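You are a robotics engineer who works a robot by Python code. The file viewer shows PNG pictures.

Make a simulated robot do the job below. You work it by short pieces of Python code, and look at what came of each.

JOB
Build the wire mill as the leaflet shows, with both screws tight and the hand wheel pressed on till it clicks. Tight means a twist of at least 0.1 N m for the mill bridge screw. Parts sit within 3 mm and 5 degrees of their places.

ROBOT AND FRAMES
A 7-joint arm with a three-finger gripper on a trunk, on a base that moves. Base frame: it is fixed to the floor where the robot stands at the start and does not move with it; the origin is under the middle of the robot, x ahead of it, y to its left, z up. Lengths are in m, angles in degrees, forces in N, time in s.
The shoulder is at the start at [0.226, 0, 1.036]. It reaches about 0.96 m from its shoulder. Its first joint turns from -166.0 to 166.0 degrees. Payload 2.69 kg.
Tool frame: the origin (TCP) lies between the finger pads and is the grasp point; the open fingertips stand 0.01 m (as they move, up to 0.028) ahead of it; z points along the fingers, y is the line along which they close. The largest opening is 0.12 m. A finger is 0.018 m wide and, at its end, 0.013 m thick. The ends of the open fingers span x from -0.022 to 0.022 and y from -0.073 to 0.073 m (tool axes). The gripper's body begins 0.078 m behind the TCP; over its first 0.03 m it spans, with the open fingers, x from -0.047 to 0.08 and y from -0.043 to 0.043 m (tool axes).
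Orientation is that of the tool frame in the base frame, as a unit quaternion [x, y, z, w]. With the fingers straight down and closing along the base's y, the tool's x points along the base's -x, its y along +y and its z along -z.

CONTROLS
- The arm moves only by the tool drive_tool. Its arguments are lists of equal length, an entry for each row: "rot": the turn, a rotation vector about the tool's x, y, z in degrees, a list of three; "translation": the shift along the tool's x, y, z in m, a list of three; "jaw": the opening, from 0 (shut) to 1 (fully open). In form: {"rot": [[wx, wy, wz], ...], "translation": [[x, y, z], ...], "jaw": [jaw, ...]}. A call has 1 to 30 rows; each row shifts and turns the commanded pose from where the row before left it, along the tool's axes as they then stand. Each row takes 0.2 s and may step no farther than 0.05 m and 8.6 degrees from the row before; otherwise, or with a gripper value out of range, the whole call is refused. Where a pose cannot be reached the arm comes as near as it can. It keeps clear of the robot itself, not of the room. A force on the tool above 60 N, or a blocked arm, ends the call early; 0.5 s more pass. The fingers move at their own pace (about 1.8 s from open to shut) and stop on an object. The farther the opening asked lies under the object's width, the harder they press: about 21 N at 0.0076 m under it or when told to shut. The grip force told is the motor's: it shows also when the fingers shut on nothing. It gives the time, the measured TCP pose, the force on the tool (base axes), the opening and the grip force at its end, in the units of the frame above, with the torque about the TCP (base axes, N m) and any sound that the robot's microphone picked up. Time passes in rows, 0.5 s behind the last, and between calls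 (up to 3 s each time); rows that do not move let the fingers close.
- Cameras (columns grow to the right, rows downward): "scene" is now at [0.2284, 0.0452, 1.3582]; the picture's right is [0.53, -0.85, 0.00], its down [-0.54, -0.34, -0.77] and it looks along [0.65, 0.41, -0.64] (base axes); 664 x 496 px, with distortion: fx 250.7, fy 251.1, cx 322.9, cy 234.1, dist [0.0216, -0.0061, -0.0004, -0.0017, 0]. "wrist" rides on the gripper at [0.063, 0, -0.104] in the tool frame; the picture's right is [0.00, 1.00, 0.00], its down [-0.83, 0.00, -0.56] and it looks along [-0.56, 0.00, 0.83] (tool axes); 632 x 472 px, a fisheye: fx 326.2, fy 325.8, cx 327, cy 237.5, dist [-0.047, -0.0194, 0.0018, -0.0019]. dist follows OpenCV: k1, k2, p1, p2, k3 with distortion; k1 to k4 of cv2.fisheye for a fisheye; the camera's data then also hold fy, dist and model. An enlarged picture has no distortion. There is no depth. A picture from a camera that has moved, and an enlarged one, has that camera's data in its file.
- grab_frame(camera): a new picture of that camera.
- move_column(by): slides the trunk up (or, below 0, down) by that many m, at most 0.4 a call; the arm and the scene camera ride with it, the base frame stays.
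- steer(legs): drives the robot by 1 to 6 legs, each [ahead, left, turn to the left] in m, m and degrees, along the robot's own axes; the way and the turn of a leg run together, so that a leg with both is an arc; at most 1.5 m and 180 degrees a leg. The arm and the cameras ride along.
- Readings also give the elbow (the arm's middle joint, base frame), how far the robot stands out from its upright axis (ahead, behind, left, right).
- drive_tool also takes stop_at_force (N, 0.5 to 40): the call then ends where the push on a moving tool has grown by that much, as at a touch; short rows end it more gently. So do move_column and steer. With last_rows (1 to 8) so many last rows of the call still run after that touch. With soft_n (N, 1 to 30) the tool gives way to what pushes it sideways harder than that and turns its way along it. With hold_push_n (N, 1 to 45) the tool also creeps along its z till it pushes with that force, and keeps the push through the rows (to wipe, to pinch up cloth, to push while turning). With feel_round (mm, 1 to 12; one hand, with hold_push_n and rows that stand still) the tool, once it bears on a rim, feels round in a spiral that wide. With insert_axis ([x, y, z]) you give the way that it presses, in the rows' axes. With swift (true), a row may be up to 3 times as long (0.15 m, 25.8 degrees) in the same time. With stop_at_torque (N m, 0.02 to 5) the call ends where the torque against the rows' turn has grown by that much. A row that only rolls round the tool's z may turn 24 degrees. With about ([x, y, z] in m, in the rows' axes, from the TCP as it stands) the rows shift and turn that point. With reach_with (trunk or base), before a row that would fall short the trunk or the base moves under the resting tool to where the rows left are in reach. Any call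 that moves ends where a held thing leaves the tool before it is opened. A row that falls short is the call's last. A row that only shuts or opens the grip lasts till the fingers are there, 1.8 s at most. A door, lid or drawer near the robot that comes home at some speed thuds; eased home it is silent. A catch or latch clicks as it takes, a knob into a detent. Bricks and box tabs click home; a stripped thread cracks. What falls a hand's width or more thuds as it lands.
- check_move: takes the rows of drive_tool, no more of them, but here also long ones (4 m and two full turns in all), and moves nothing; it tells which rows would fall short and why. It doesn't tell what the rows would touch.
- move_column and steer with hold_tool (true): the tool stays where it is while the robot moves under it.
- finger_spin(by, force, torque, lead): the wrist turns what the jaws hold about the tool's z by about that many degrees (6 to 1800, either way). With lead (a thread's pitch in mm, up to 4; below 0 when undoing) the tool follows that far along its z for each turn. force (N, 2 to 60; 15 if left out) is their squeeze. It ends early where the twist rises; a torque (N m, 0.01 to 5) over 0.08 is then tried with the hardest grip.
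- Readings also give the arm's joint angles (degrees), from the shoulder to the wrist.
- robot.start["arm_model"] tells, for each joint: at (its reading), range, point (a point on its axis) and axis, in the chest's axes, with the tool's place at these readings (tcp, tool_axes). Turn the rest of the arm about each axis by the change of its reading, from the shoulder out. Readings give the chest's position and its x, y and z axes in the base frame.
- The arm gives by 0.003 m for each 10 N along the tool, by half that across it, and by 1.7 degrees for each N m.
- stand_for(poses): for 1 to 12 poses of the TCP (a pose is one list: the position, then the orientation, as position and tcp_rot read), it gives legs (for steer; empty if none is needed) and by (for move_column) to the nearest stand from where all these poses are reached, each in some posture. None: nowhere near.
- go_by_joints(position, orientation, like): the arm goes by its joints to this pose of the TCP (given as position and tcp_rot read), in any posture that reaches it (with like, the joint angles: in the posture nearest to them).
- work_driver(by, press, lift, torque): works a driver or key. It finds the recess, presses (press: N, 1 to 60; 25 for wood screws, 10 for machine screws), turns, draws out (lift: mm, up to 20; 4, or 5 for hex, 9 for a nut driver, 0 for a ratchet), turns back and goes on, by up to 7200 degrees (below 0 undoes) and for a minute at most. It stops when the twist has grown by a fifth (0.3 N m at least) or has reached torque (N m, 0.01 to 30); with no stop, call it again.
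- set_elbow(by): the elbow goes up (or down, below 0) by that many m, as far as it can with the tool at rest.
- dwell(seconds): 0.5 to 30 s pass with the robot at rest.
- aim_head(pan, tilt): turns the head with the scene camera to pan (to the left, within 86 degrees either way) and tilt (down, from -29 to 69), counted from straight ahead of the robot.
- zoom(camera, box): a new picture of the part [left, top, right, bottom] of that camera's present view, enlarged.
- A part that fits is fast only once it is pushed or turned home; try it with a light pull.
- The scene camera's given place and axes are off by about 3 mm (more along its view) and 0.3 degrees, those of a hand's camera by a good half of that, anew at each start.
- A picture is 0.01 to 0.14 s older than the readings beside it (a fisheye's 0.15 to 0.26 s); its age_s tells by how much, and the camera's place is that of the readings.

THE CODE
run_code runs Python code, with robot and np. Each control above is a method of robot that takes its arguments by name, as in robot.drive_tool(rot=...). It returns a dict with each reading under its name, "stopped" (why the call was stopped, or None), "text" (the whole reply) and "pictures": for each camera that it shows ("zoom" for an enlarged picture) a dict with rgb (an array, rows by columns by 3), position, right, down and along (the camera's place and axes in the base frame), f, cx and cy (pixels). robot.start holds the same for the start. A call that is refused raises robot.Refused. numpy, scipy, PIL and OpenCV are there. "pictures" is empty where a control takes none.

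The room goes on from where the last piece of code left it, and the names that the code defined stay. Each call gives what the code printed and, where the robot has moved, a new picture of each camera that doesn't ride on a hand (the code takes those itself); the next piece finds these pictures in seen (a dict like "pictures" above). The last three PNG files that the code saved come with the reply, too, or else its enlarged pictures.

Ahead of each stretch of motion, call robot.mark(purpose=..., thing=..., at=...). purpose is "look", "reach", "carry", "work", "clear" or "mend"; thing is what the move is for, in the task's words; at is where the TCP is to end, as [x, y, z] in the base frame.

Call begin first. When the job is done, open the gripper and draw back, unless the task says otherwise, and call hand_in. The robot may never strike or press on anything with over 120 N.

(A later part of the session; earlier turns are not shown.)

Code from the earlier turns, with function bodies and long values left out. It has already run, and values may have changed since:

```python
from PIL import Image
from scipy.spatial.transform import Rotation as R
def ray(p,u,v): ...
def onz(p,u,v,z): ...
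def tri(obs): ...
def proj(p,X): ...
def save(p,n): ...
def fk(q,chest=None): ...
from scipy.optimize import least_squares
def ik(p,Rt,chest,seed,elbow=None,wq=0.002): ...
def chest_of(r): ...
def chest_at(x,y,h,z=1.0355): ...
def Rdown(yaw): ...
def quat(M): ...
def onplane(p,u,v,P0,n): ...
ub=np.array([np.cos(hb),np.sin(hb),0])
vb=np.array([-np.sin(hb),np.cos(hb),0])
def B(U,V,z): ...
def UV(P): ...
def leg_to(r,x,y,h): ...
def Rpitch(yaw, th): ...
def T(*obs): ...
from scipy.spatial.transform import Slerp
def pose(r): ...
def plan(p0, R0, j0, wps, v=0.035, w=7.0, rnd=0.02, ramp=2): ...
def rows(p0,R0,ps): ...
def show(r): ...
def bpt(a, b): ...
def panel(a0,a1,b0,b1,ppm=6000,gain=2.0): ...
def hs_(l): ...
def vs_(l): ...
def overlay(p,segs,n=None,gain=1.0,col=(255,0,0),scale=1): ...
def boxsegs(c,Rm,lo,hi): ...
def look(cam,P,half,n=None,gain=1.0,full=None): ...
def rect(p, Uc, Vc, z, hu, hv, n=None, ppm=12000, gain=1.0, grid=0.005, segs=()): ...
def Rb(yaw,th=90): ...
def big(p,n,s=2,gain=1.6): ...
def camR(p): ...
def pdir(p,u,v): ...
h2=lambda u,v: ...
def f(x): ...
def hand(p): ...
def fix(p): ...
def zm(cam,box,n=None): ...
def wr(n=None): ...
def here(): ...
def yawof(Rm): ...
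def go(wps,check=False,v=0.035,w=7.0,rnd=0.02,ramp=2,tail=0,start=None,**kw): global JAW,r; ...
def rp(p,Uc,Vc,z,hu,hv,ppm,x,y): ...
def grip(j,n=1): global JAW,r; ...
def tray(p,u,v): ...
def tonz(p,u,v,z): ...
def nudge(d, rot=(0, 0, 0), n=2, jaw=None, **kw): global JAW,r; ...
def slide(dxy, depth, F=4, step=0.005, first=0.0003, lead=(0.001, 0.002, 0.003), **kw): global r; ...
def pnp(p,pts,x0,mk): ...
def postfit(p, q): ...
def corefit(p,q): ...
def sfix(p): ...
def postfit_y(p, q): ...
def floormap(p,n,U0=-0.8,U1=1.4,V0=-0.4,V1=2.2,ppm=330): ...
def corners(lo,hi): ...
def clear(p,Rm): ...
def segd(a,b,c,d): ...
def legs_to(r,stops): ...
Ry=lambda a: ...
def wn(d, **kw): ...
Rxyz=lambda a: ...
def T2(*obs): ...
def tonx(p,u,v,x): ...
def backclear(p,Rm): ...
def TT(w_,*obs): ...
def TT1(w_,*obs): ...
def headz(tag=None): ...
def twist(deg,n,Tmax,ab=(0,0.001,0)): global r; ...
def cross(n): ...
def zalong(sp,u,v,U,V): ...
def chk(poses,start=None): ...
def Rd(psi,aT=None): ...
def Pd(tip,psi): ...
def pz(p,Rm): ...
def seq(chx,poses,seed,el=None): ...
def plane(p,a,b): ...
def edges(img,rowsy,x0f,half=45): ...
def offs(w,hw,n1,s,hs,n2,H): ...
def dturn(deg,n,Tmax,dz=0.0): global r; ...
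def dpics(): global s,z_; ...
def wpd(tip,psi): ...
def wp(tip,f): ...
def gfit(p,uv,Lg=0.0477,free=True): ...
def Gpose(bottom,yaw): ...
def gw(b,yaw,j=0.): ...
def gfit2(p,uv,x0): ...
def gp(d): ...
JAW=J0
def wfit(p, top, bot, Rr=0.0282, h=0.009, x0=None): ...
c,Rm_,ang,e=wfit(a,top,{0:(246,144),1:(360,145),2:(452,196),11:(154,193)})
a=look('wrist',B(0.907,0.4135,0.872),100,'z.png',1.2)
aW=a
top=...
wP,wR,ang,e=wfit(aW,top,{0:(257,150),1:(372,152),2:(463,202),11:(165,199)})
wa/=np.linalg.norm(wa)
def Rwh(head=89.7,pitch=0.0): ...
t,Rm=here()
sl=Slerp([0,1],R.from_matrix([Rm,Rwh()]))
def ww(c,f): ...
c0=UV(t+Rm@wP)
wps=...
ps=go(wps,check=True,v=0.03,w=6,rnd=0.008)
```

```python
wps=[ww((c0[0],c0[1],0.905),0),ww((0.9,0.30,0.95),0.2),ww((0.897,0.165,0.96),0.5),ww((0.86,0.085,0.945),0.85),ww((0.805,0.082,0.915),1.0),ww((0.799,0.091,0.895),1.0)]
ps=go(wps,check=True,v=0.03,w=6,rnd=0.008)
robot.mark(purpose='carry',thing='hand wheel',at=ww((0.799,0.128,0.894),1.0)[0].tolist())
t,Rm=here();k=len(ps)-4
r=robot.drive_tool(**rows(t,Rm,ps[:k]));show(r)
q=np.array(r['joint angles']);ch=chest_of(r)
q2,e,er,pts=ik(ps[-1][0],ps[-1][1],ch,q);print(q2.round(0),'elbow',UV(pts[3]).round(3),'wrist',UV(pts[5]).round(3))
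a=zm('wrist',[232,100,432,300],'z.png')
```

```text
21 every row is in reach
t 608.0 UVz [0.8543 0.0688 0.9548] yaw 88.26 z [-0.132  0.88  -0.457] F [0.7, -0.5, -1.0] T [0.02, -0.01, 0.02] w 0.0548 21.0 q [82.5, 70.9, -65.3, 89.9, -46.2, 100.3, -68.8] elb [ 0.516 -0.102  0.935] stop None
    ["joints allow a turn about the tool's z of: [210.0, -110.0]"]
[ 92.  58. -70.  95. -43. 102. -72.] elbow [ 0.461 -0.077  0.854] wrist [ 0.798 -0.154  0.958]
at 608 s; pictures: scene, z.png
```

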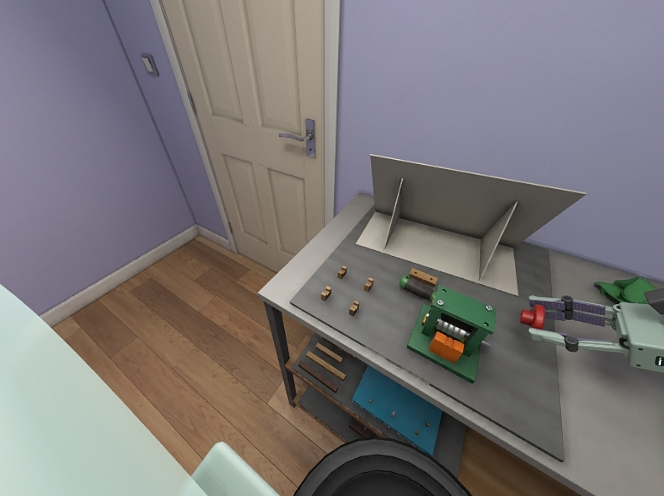

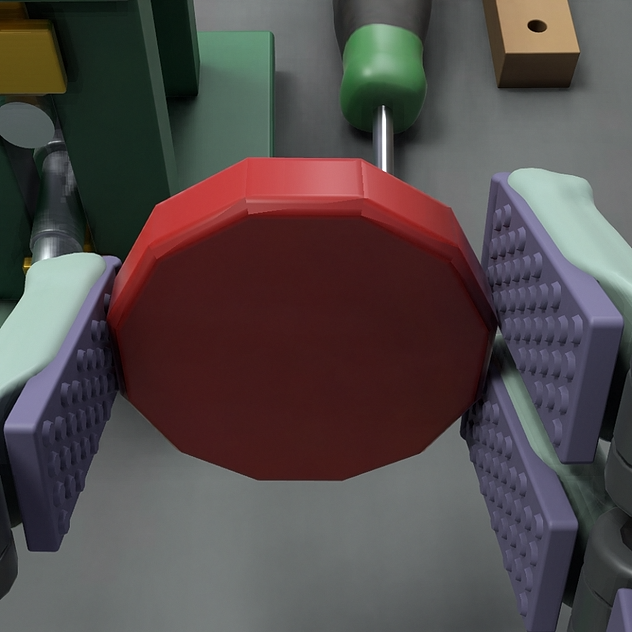

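```python
r=robot.set_elbow(by=0.13);show(r)
if r['elbow'][2]>1.0:
    go([ww((0.807,0.082,0.918),1.0),ww((0.799,0.091,0.896),1.0)],v=0.025,w=6,rnd=0.006,stop_at_force=None) if False else go([ww((0.807,0.082,0.918),1.0),ww((0.799,0.091,0.896),1.0)],v=0.025,w=6,rnd=0.006)
    a=zm('wrist',[232,70,432,270]);Image.fromarray(np.clip(a['rgb']*1.5,0,255).astype(np.uint8)).save('z.png')
    b=look('wrist',B(0.799,0.137,0.894),30,'b.png',1.8)
    s=look('scene',B(0.799,0.118,0.894),24,'s.png',1.5)
```

```text
t 609.2 UVz [0.8538 0.0701 0.9529] yaw 88.18 z [-0.13   0.879 -0.458] F [0.8, 0.5, -0.7] T [0.0, 0.05, 0.0] w 0.0548 20.7 q [87.5, 93.4, -89.6, 90.0, -24.0, 86.9, -87.5] elb [ 0.489 -0.122  1.059] stop None
t 610.9 UVz [0.8001 0.0728 0.903 ] yaw 90.58 z [-0.158  0.957 -0.244] F [0.5, 0.3, 0.0] T [0.0, -0.01, 0.02] w 0.0548 20.4 q [95.1, 82.3, -93.8, 94.9, -22.2, 88.8, -93.0] elb [ 0.44  -0.125  0.986] stop None
    ["joints allow a turn about the tool's z of: [140.0, -110.0]"]
   cam-tcp [0.7992 0.0751 0.9026] err mm [0.5267 1.0508 0.7899] rot err [ 0.07 -0.05  0.28]
at 611 s; pictures: scene, z.png, b.png, s.png
```

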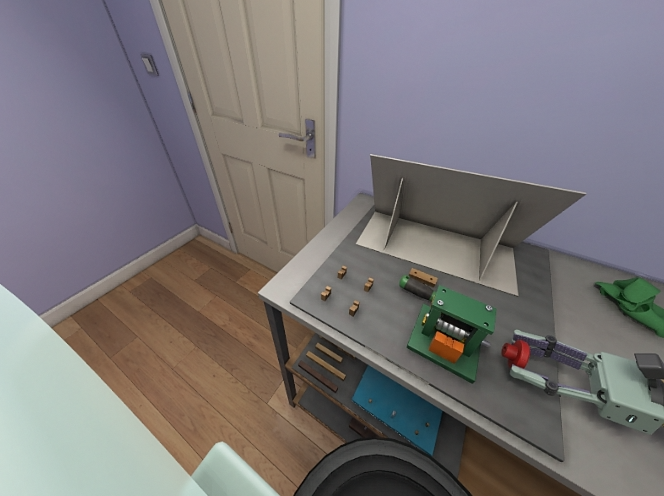

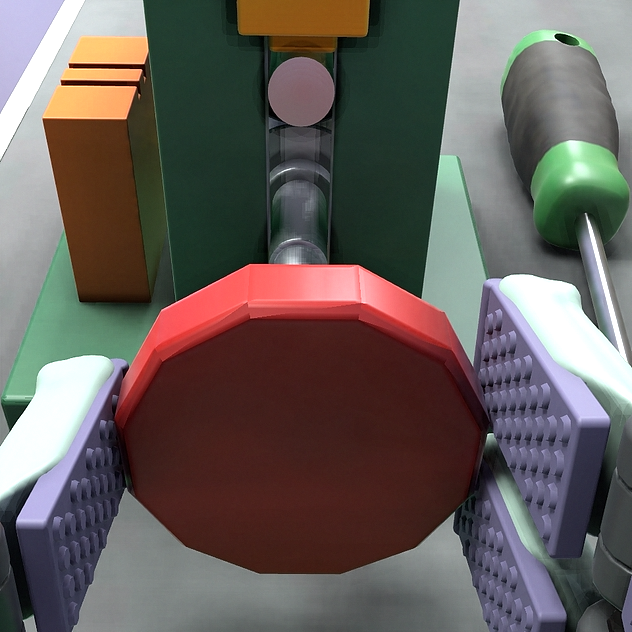

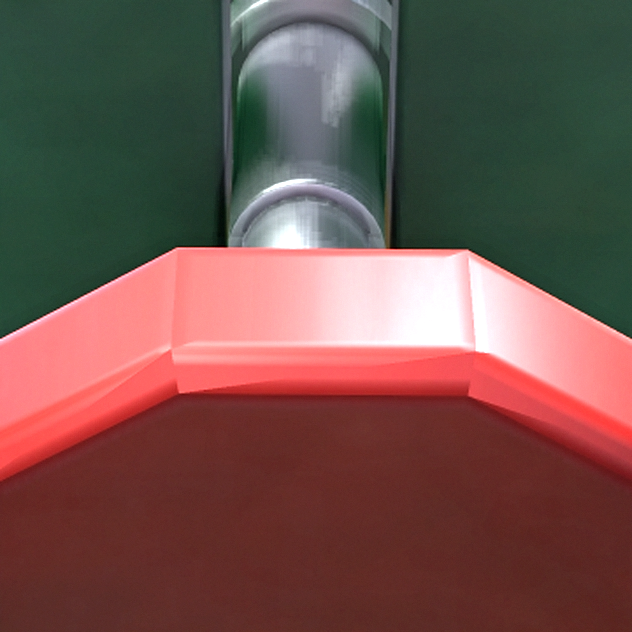

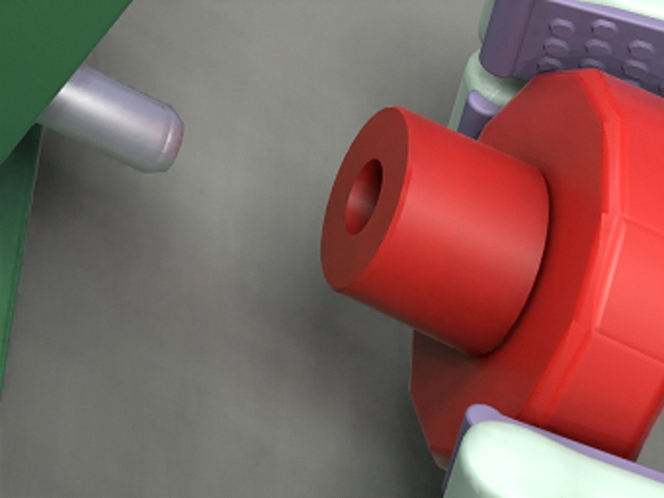

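```python
sp=sfix(s);t,Rm=a['tcp'],a['Rt']
top=dict(enumerate([(248,303),(361,305),(453,349),(491,424),(478,496),(421,549),(343,574),(259,573),(184,547),(128,491),(114,420),(155,346)]))
c,Rw_,ang,e=wfit(a,top,{0:(251,264),1:(359,265),2:(447,311),11:(161,309)});print(c*1000,ang,e)
cw=t+Rm@wP;ax=Rm@wa;print('wheel centre',UV(cw),'axis',UV(ax))
hub=cw+ax*0.0225
print('hub by scene+wrist',T((a,*proj(a,hub)[0]),(sp,364,197)))
print('shaft top arc / scene');
for V in (0.131,0.133,0.135,0.137):
    def onV(p,u,v,V): o,d=ray(p,u,v);return UV(o+d*(V-o@vb)/(d@vb))
    print(V,onV(b,309.5,178+52,V),onV(sp,155.5,138,V))
print('shaft',T((b,309.5,232),(sp,155.5,138)))
print('post edges',[UV(onz(a,*uv,0.868)) for uv in ((175,297),(421,287))],'plate',[UV(onz(a,*uv,0.868)) for uv in ((3,403),(486,280),(457,157))])
print('scene f',sp['f'],np.linalg.norm(hub-sp['position']))
segs=[[B(0.799,0.10,0.892),B(0.799,0.16,0.892)],[hub-ax*0.03,hub+ax*0.04]]
overlay(sp,segs,'s.png',1.5,scale=2)
```

```text
[-0.7925  0.3765 16.6012] [14.2943 -0.539   0.0351] 1.036149392070192
wheel centre [0.7995 0.0921 0.8968] axis [0.0004 1.     0.0011]
hub by scene+wrist (array([0.8002, 0.113 , 0.8987]), [0.0009, 0.0009])
shaft top arc / scene
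0.131 [0.7986 0.131  0.9052] [0.8125 0.131  0.8771]
0.133 [0.7986 0.133  0.904 ] [0.8072 0.133  0.8838]
0.135 [0.7986 0.135  0.9029] [0.802  0.135  0.8904]
0.137 [0.7986 0.137  0.9017] [0.7967 0.137  0.8971]
shaft (array([0.7971, 0.138 , 0.8995]), [0.002, 0.002])
post edges [array([0.7684, 0.176 , 0.868 ]), array([0.8288, 0.1813, 0.868 ])] plate [array([0.736 , 0.1352, 0.868 ]), array([0.8454, 0.1847, 0.868 ]), array([0.8459, 0.2526, 0.868 ])]
scene f 3496.5 0.6102597124748638
at 611 s; pictures: s.png
```

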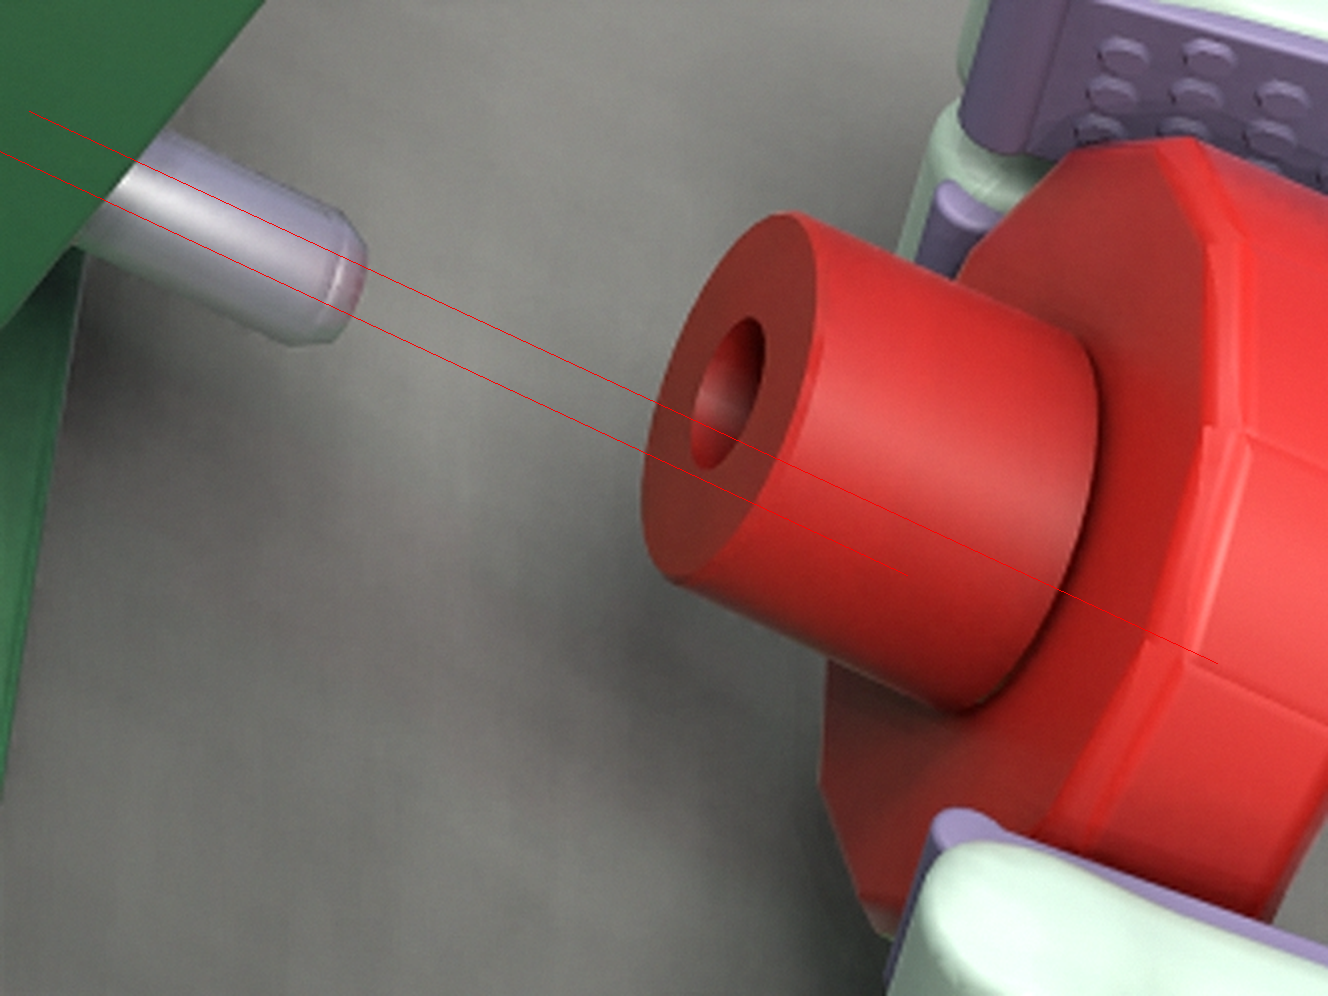

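```python
def perp(sp,shaft_uv,bore_uv,Vs,dU):
    # both taken on the plane U = const, so that the difference is one of height
    def onU(uv,U): o,d=ray(sp,*uv);return UV(o+d*(U-o@ub)/(d@ub))
    s_=onU(shaft_uv,0.799);b_=onU(bore_uv,0.799+dU);return s_,b_
s_,b_=perp(sp,(155.5,138),(364,196.5),0.135,0.0009);print(s_,b_,(s_-b_)*1000)
dz=s_[2]-b_[2];gap=s_[1]-0.0015-b_[1];print(dz,gap)
t,Rm=here()
go([(t+B(-0.0009,gap*0.35,dz),Rm,0.),(t+B(-0.0009,gap-0.006,dz),Rm,0.)],v=0.006,rnd=0.002,stop_at_force=3)
a=zm('wrist',[232,70,432,270]);Image.fromarray(np.clip(a['rgb']*1.5,0,255).astype(np.uint8)).save('z.png')
s=look('scene',B(0.799,0.13,0.894),16,'s.png',1.5)
```

```text
[0.799  0.1361 0.8942] [0.7999 0.1138 0.9004] [-0.9    22.294  -6.2985]
-0.0062984916383544975 0.02079402089495065
t 612.2 UVz [0.7984 0.0877 0.8962] yaw 90.81 z [-0.159  0.956 -0.245] F [0.1, -0.5, 0.1] T [-0.05, 0.01, -0.01] w 0.0548 20.4 q [95.4, 81.5, -94.3, 97.2, -23.1, 86.8, -92.6] elb [ 0.438 -0.12   0.979] stop None
    ["joints allow a turn about the tool's z of: [140.0, -110.0]"]
   cam-tcp [0.799  0.0876 0.8955] err mm [ 0.7823 -2.3422 -0.784 ] rot err [-0.23 -0.16 -0.06]
at 612 s; pictures: scene, z.png, s.png
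```

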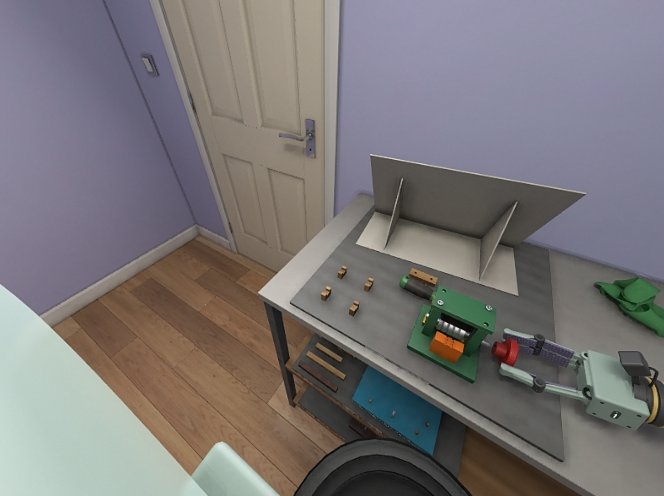

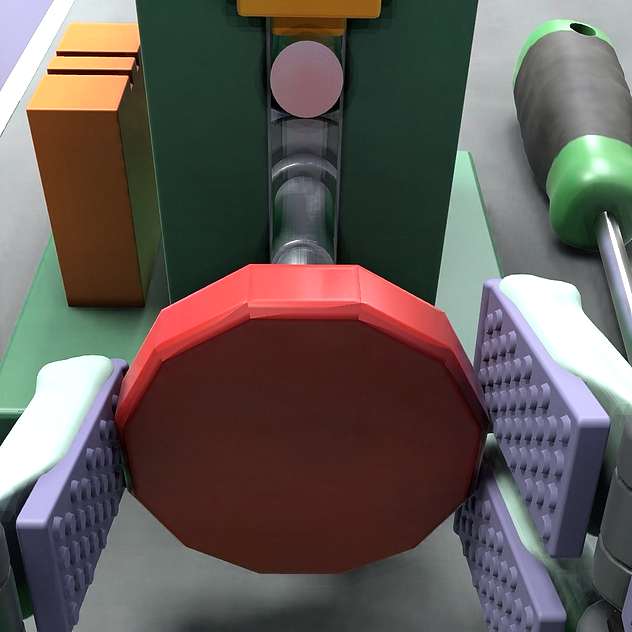

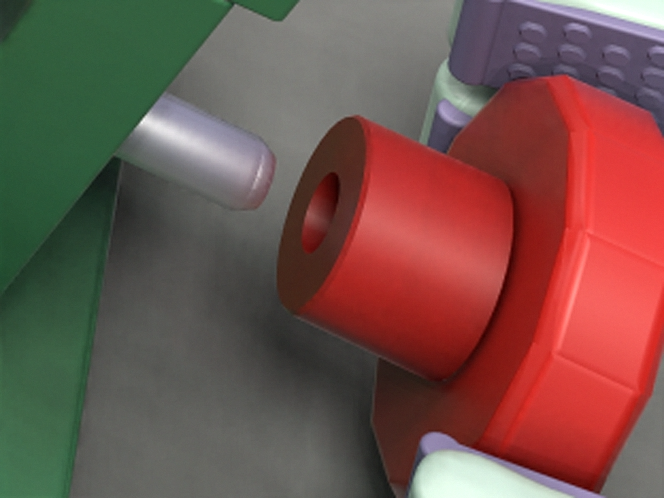

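```python
b=look('wrist',B(0.799,0.14,0.897),30,'b.png',1.8)
sp=sfix(s)
Image.fromarray(np.clip(s['rgb'][80:330,110:400]*1.7,0,255).astype(np.uint8)).resize((1160,1000),Image.LANCZOS).save('a.png')
t,Rm=b['tcp'],b['Rt'];print(UV(t+Rm@wP),UV(t+Rm@(wP+wa*0.0225)),UV(t+Rm@(c+Rw_[:,2]*0.0225)))
```

```text
[0.7994 0.1045 0.8897] [0.7994 0.127  0.8896] [0.7995 0.126  0.8906]
at 612 s; pictures: b.png, a.png
```

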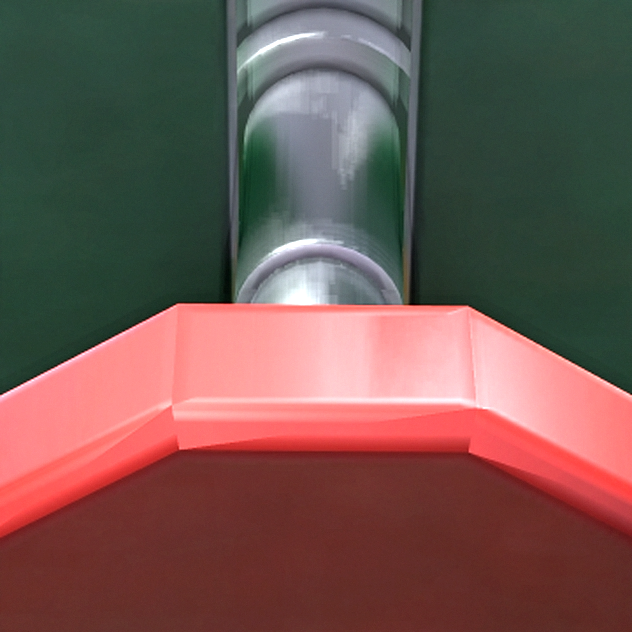

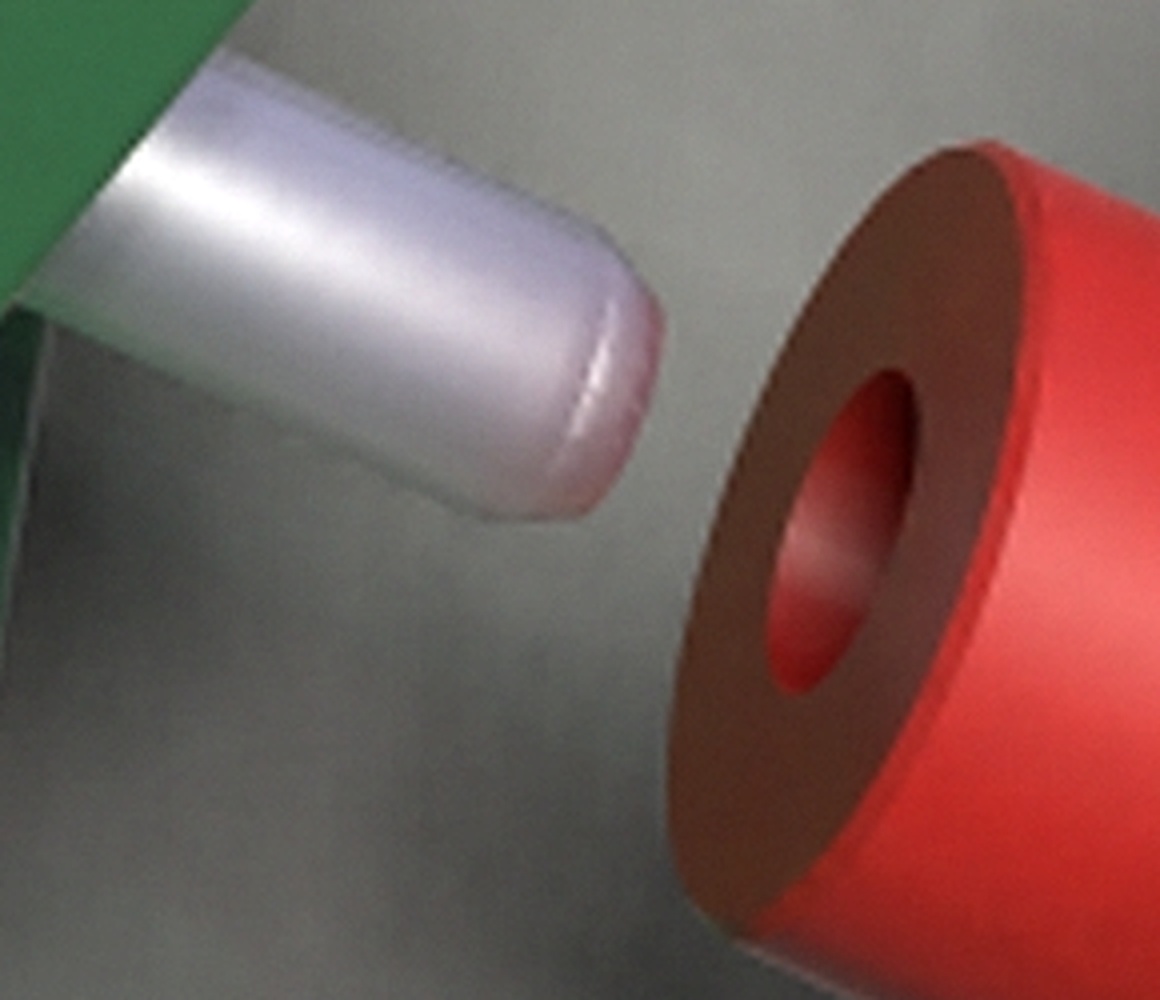

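```python
robot.mark(purpose='work',thing='hand wheel',at=ww((0.799,0.126,0.891),1.0)[0].tolist())
def push(steps,F,**kw):
    global r
    t,Rm=here()
    r=robot.drive_tool(rot=[[0,0,0]]*len(steps),translation=[(Rm.T@B(*d)).tolist() for d in steps],jaw=[JAW]*len(steps),stop_at_force=F,**kw);show(r)
    t,Rm=here();print('wheel',UV(t+Rm@wP),'F bench',UV(np.array(r['contact_force'])).round(1))
def wpics():
    global a,s
    a=zm('wrist',[232,70,432,270]);Image.fromarray(np.clip(a['rgb']*1.5,0,255).astype(np.uint8)).save('z.png')
    s=look('scene',B(0.799,0.13,0.894),16,'s.png',1.5)
push([(0,0.002,0.0008)]+[(0,0.002,0)]*12,8)
wpics()
```

```text
t 615.1 UVz [0.7977 0.1117 0.8959] yaw 90.1 z [-0.153  0.956 -0.249] F [1.7, -6.0, 0.3] T [-0.04, -0.02, -0.13] w 0.0548 20.8 q [95.8, 82.0, -94.9, 101.4, -23.0, 82.6, -91.5] elb [ 0.436 -0.123  0.984] stop None
    ["joints allow a turn about the tool's z of: [130.0, -110.0]", 'heard: snap']
wheel [0.7993 0.1268 0.8915] F bench [ 0.7 -6.2  0.3]
at 615 s; pictures: scene, z.png, s.png
```

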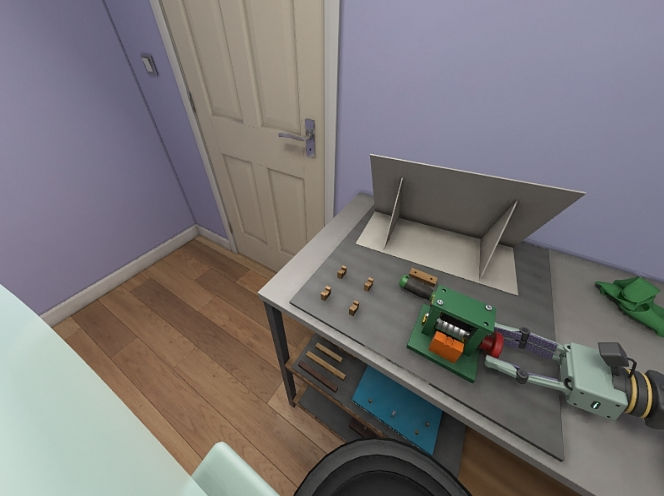

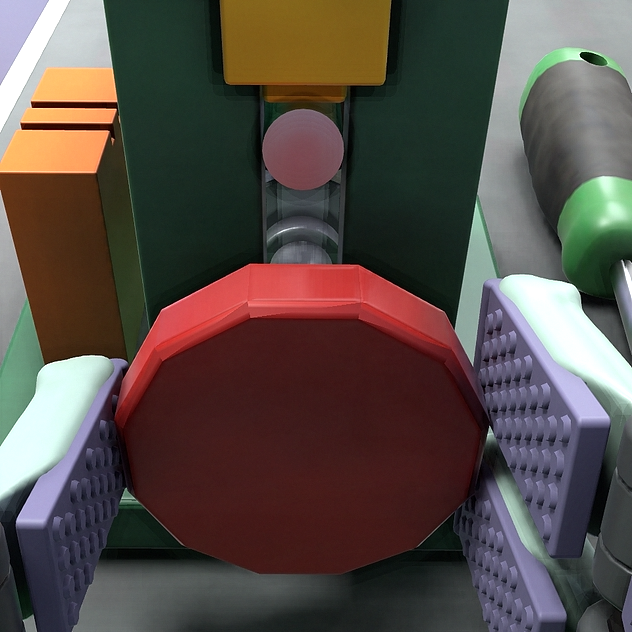

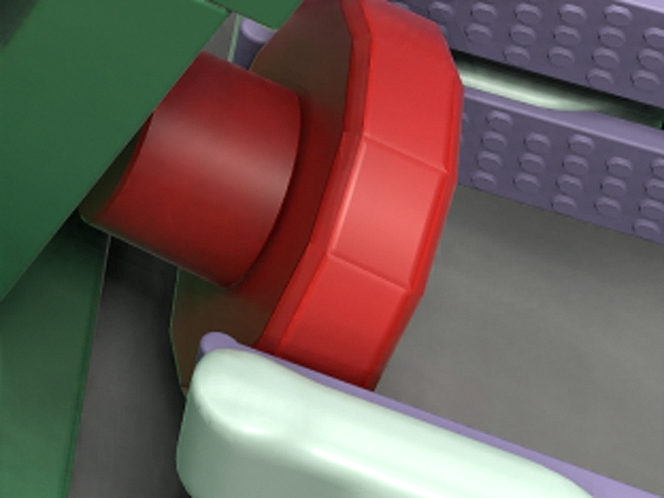

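```python
push([(0,-0.001,0)]*5,11)
print(r['text'])
wpics()
```

```text
t 616.5 UVz [0.7981 0.1115 0.8959] yaw 90.31 z [-0.159  0.956 -0.247] F [1.2, 3.5, 0.8] T [-0.07, -0.01, -0.16] w 0.0548 20.4 q [95.6, 81.9, -94.9, 101.0, -23.0, 83.0, -91.6] elb [ 0.435 -0.124  0.982] stop None
    ["joints allow a turn about the tool's z of: [140.0, -110.0]"]
wheel [0.7996 0.1269 0.8913] F bench [1.8 3.3 0.8]
time_s: 616.5
position: [0.7688, 0.2417, 0.8959]
tcp_rot: [0.51, 0.603, 0.397, -0.468]
contact_force: [1.2, 3.5, 0.8]
torque: [-0.07, -0.01, -0.16]
grip_width: 0.0548
grasp_force: 20.4
joint angles: [95.6, 81.9, -94.9, 101.0, -23.0, 83.0, -91.6]
elbow: [0.4498, -0.0504, 0.9815]
joints allow a turn about the tool's z of: [140.0, -110.0]
trunk travel left (down, up): [-0.613, 0.0]
robot x, y, heading: [0.1704, 0.2632, 10.0]
stands out: [0.635, 0.306, 0.306, 0.432]
chest position: [0.2927, 0.2858, 1.0343]
chest axes: [[0.9853, 0.1711, -0.0001], [-0.1711, 0.9853, -0.0002], [0.0, 0.0002, 1.0]]
head pan, tilt: [32.0, 39.5]
at 617 s; pictures: scene, z.png, s.png
```

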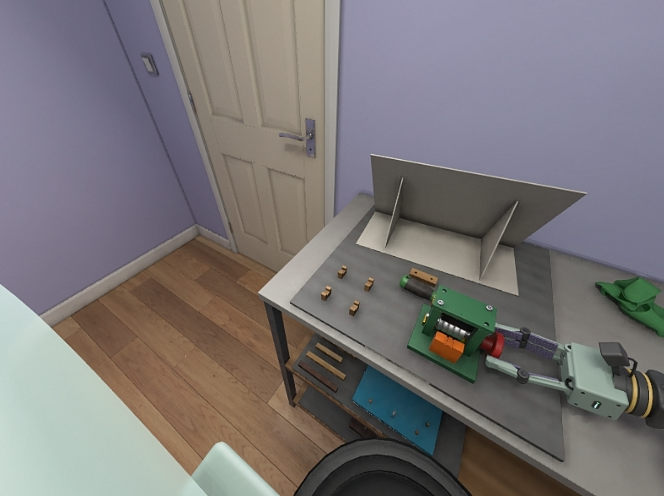

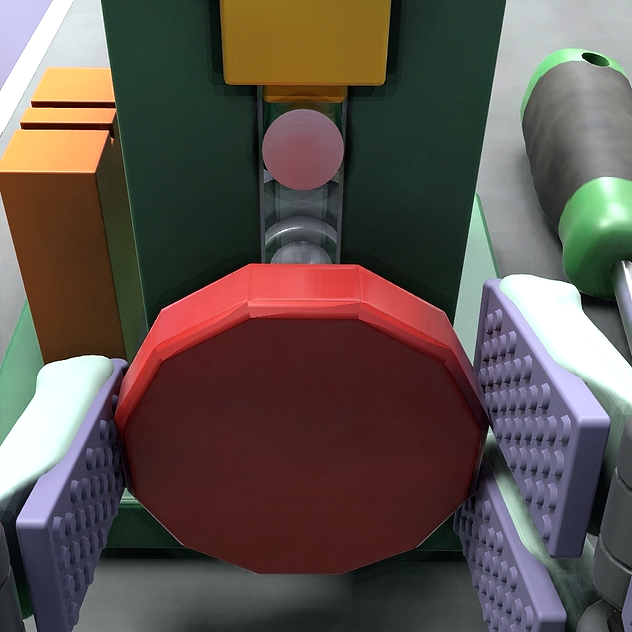

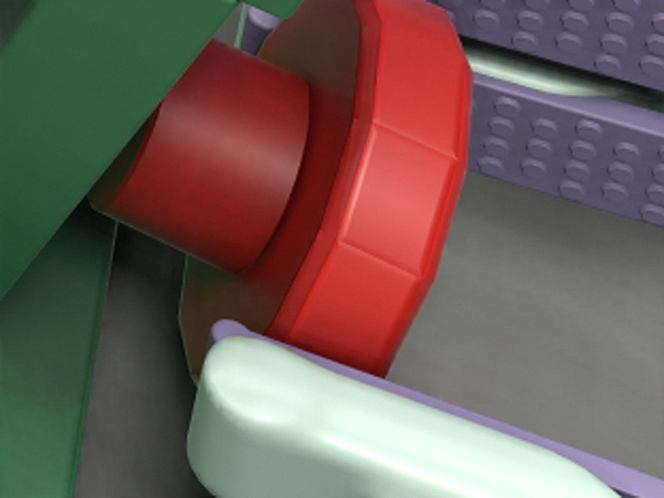

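```python
t,Rm=here();u=UV(t)
robot.mark(purpose='clear',thing='hand wheel',at=B(0.79,0.02,0.98).tolist())
grip(0.56)
go([(B(u[0],u[1]-0.028,u[2]+0.004),Rm,0.62),(B(0.79,0.02,0.98),Rb(90,22),0.85)],v=0.025,rnd=0.008)
p=wr();big(p,'w.png',gain=1.3)
a=look('wrist',B(0.79,0.17,0.91),75,'z.png',1.6)
s=look('scene',B(0.79,0.19,0.91),62,None,1.5)
Image.fromarray(np.clip(s['rgb']*1.5,0,255).astype(np.uint8)).resize((1328,996),Image.LANCZOS).save('s.png')
```

```text
t 617.3 UVz [0.7995 0.1098 0.8976] yaw 90.31 z [-0.159  0.956 -0.247] F [0.2, -0.4, 0.6] T [0.01, 0.01, -0.01] w 0.0669 0.1 q [95.7, 81.9, -94.8, 100.9, -23.0, 83.2, -91.7] elb [ 0.435 -0.124  0.982] stop None
    ['mean force: [0.08, 1.3, 0.39]', "joints allow a turn about the tool's z of: [140.0, -110.0]"]
t 619.4 UVz [0.7894 0.0199 0.9801] yaw 91.09 z [-0.157  0.913 -0.377] F [-0.9, 0.0, -0.1] T [-0.04, -0.02, -0.01] w 0.1016 0.0 q [95.8, 91.7, -86.8, 89.5, -20.2, 96.9, -89.6] elb [ 0.435 -0.127  1.046] stop None
    ["joints allow a turn about the tool's z of: [80.0, -110.0]"]
   cam-tcp [0.7896 0.0195 0.9812] err mm [-0.3636 -0.5116  1.1907] rot err [-0.1  -0.31  0.23]
at 619 s; pictures: scene, w.png, z.png, s.png
```

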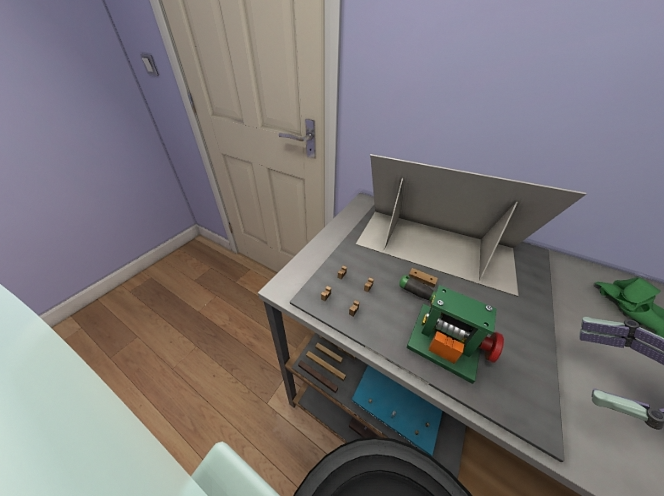

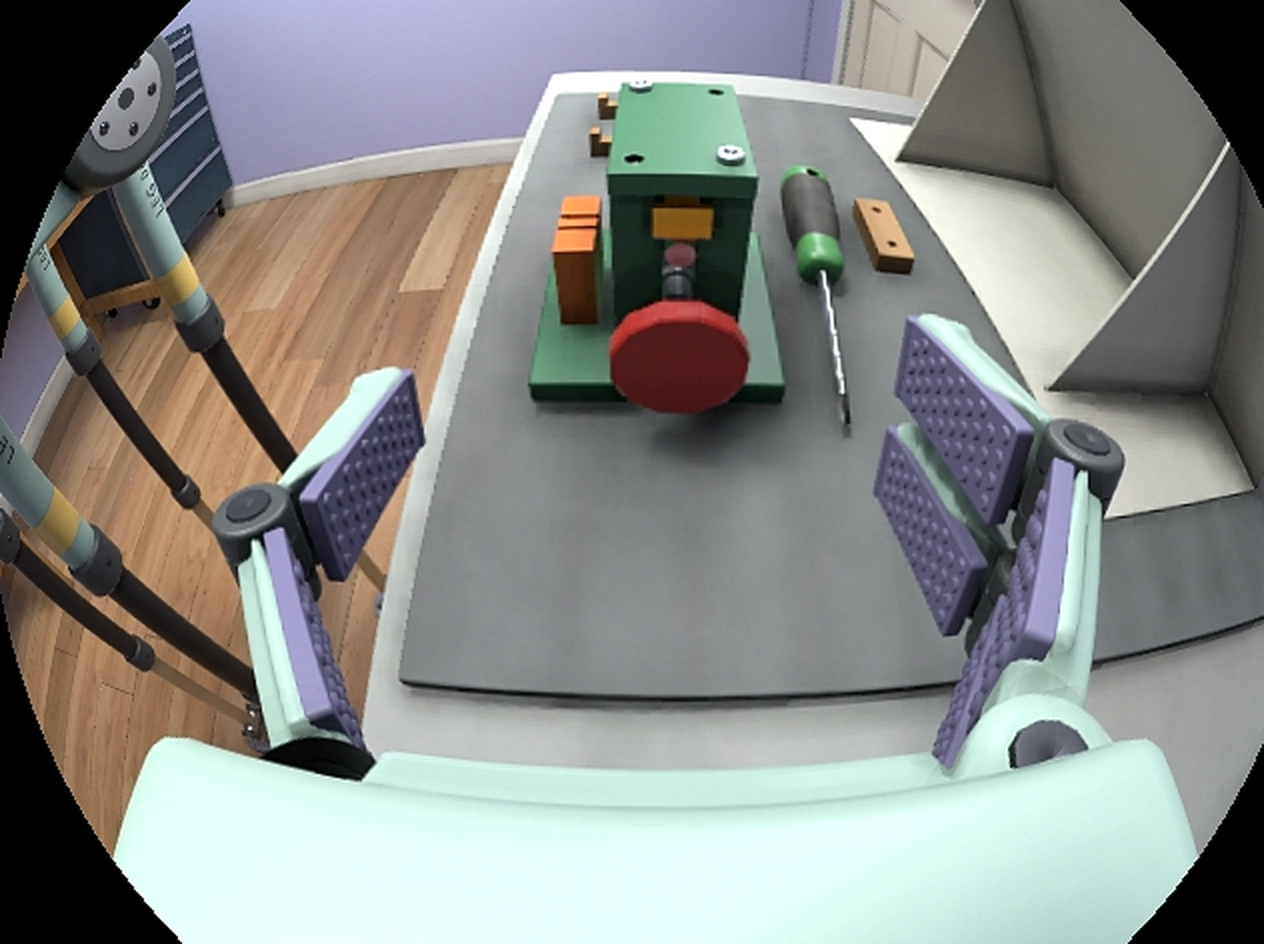

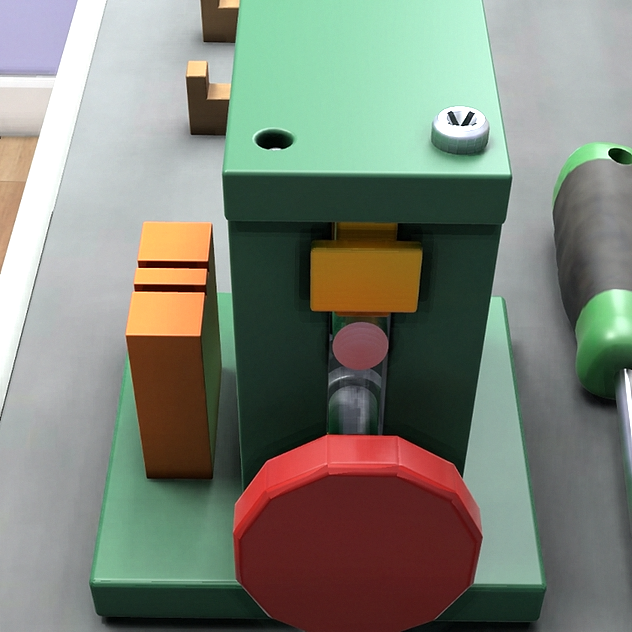

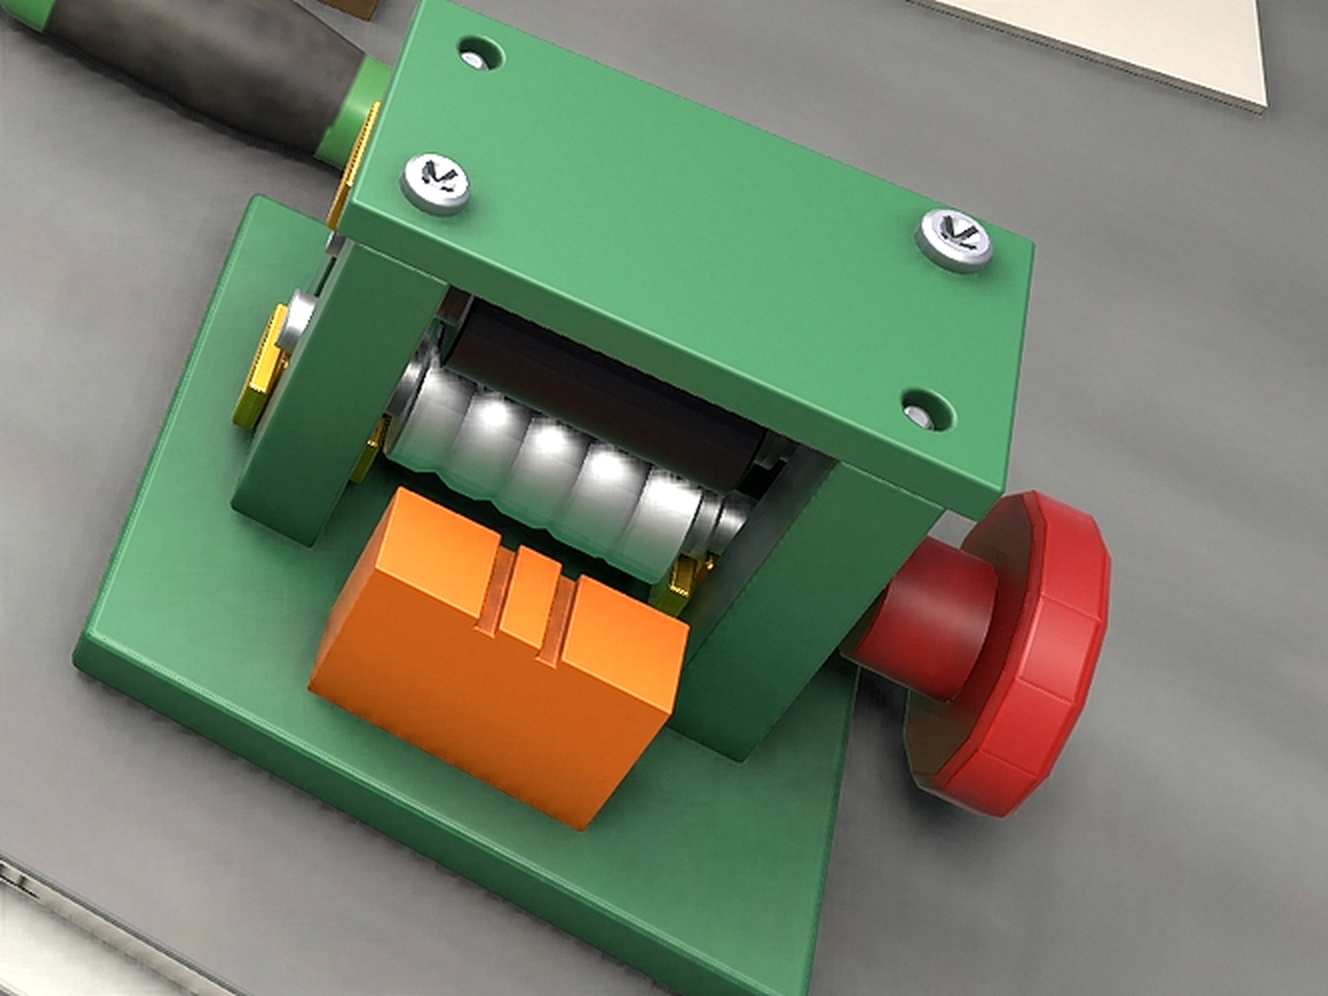

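```python
sp=sfix(s)
print('guide foot corner',T((a,147,478),(sp,*h2(583,830))),'guide top corner',T((a,127,336),(sp,*h2(670,712))))
print('plate corner',UV(onz(sp,*h2(88,632),0.868)),'guide foot on plate',UV(onz(sp,*h2(583,830),0.868)),UV(onz(sp,*h2(310,690),0.868)))
print('driver tip',UV(onz(p,*h2(847,424),0.856)),'handle end',UV(onz(p,*h2(806,178),0.875)))
z1=look('wrist',B(0.80,0.2,0.966),42,'a.png',1.2)
z2=look('wrist',B(0.752,0.18,0.875),25,'b.png',2.0)
sc=sfix(robot.grab_frame(camera='scene')['pictures']['scene'])
z3=look('scene',B(0.86,0.3,0.87),130,'c.png',1.3)
```

```text
guide foot corner (array([0.7456, 0.1784, 0.8644]), [0.001, 0.001]) guide top corner (array([0.7455, 0.1787, 0.9088]), [0.0008, 0.0008])
plate corner [0.733  0.2642 0.868 ] guide foot on plate [0.7443 0.1796 0.868 ] [0.744  0.2265 0.868 ]
driver tip [0.8771 0.126  0.856 ] handle end [0.8859 0.3166 0.875 ]
at 619 s; pictures: a.png, b.png, c.png
```

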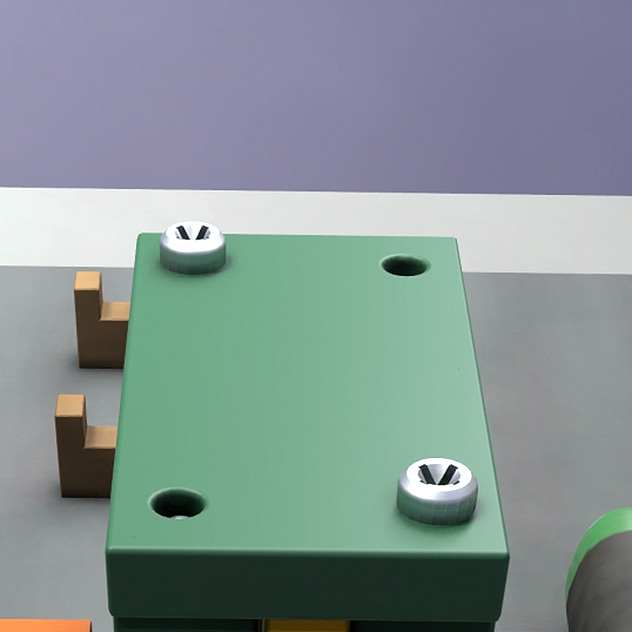

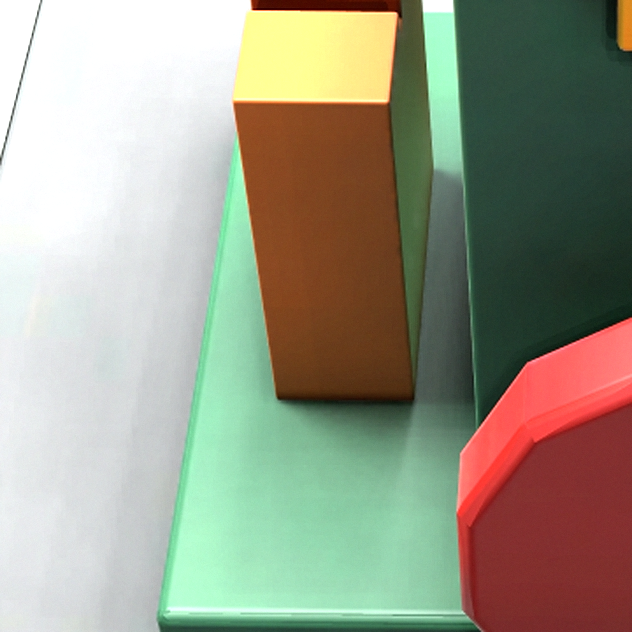

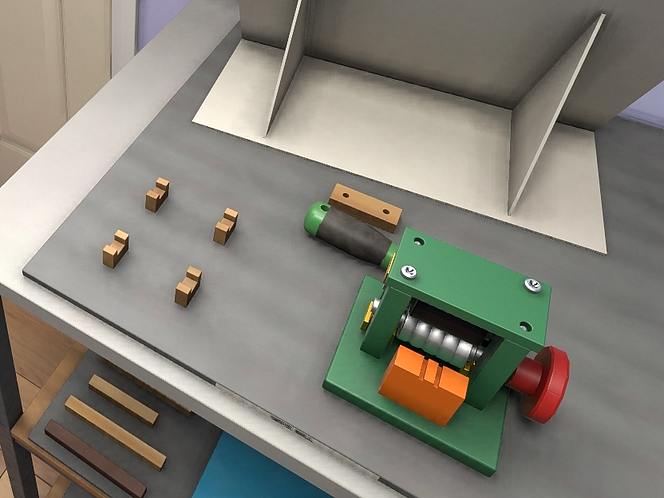

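Request:
hand_in()

```text
Handed in.
```

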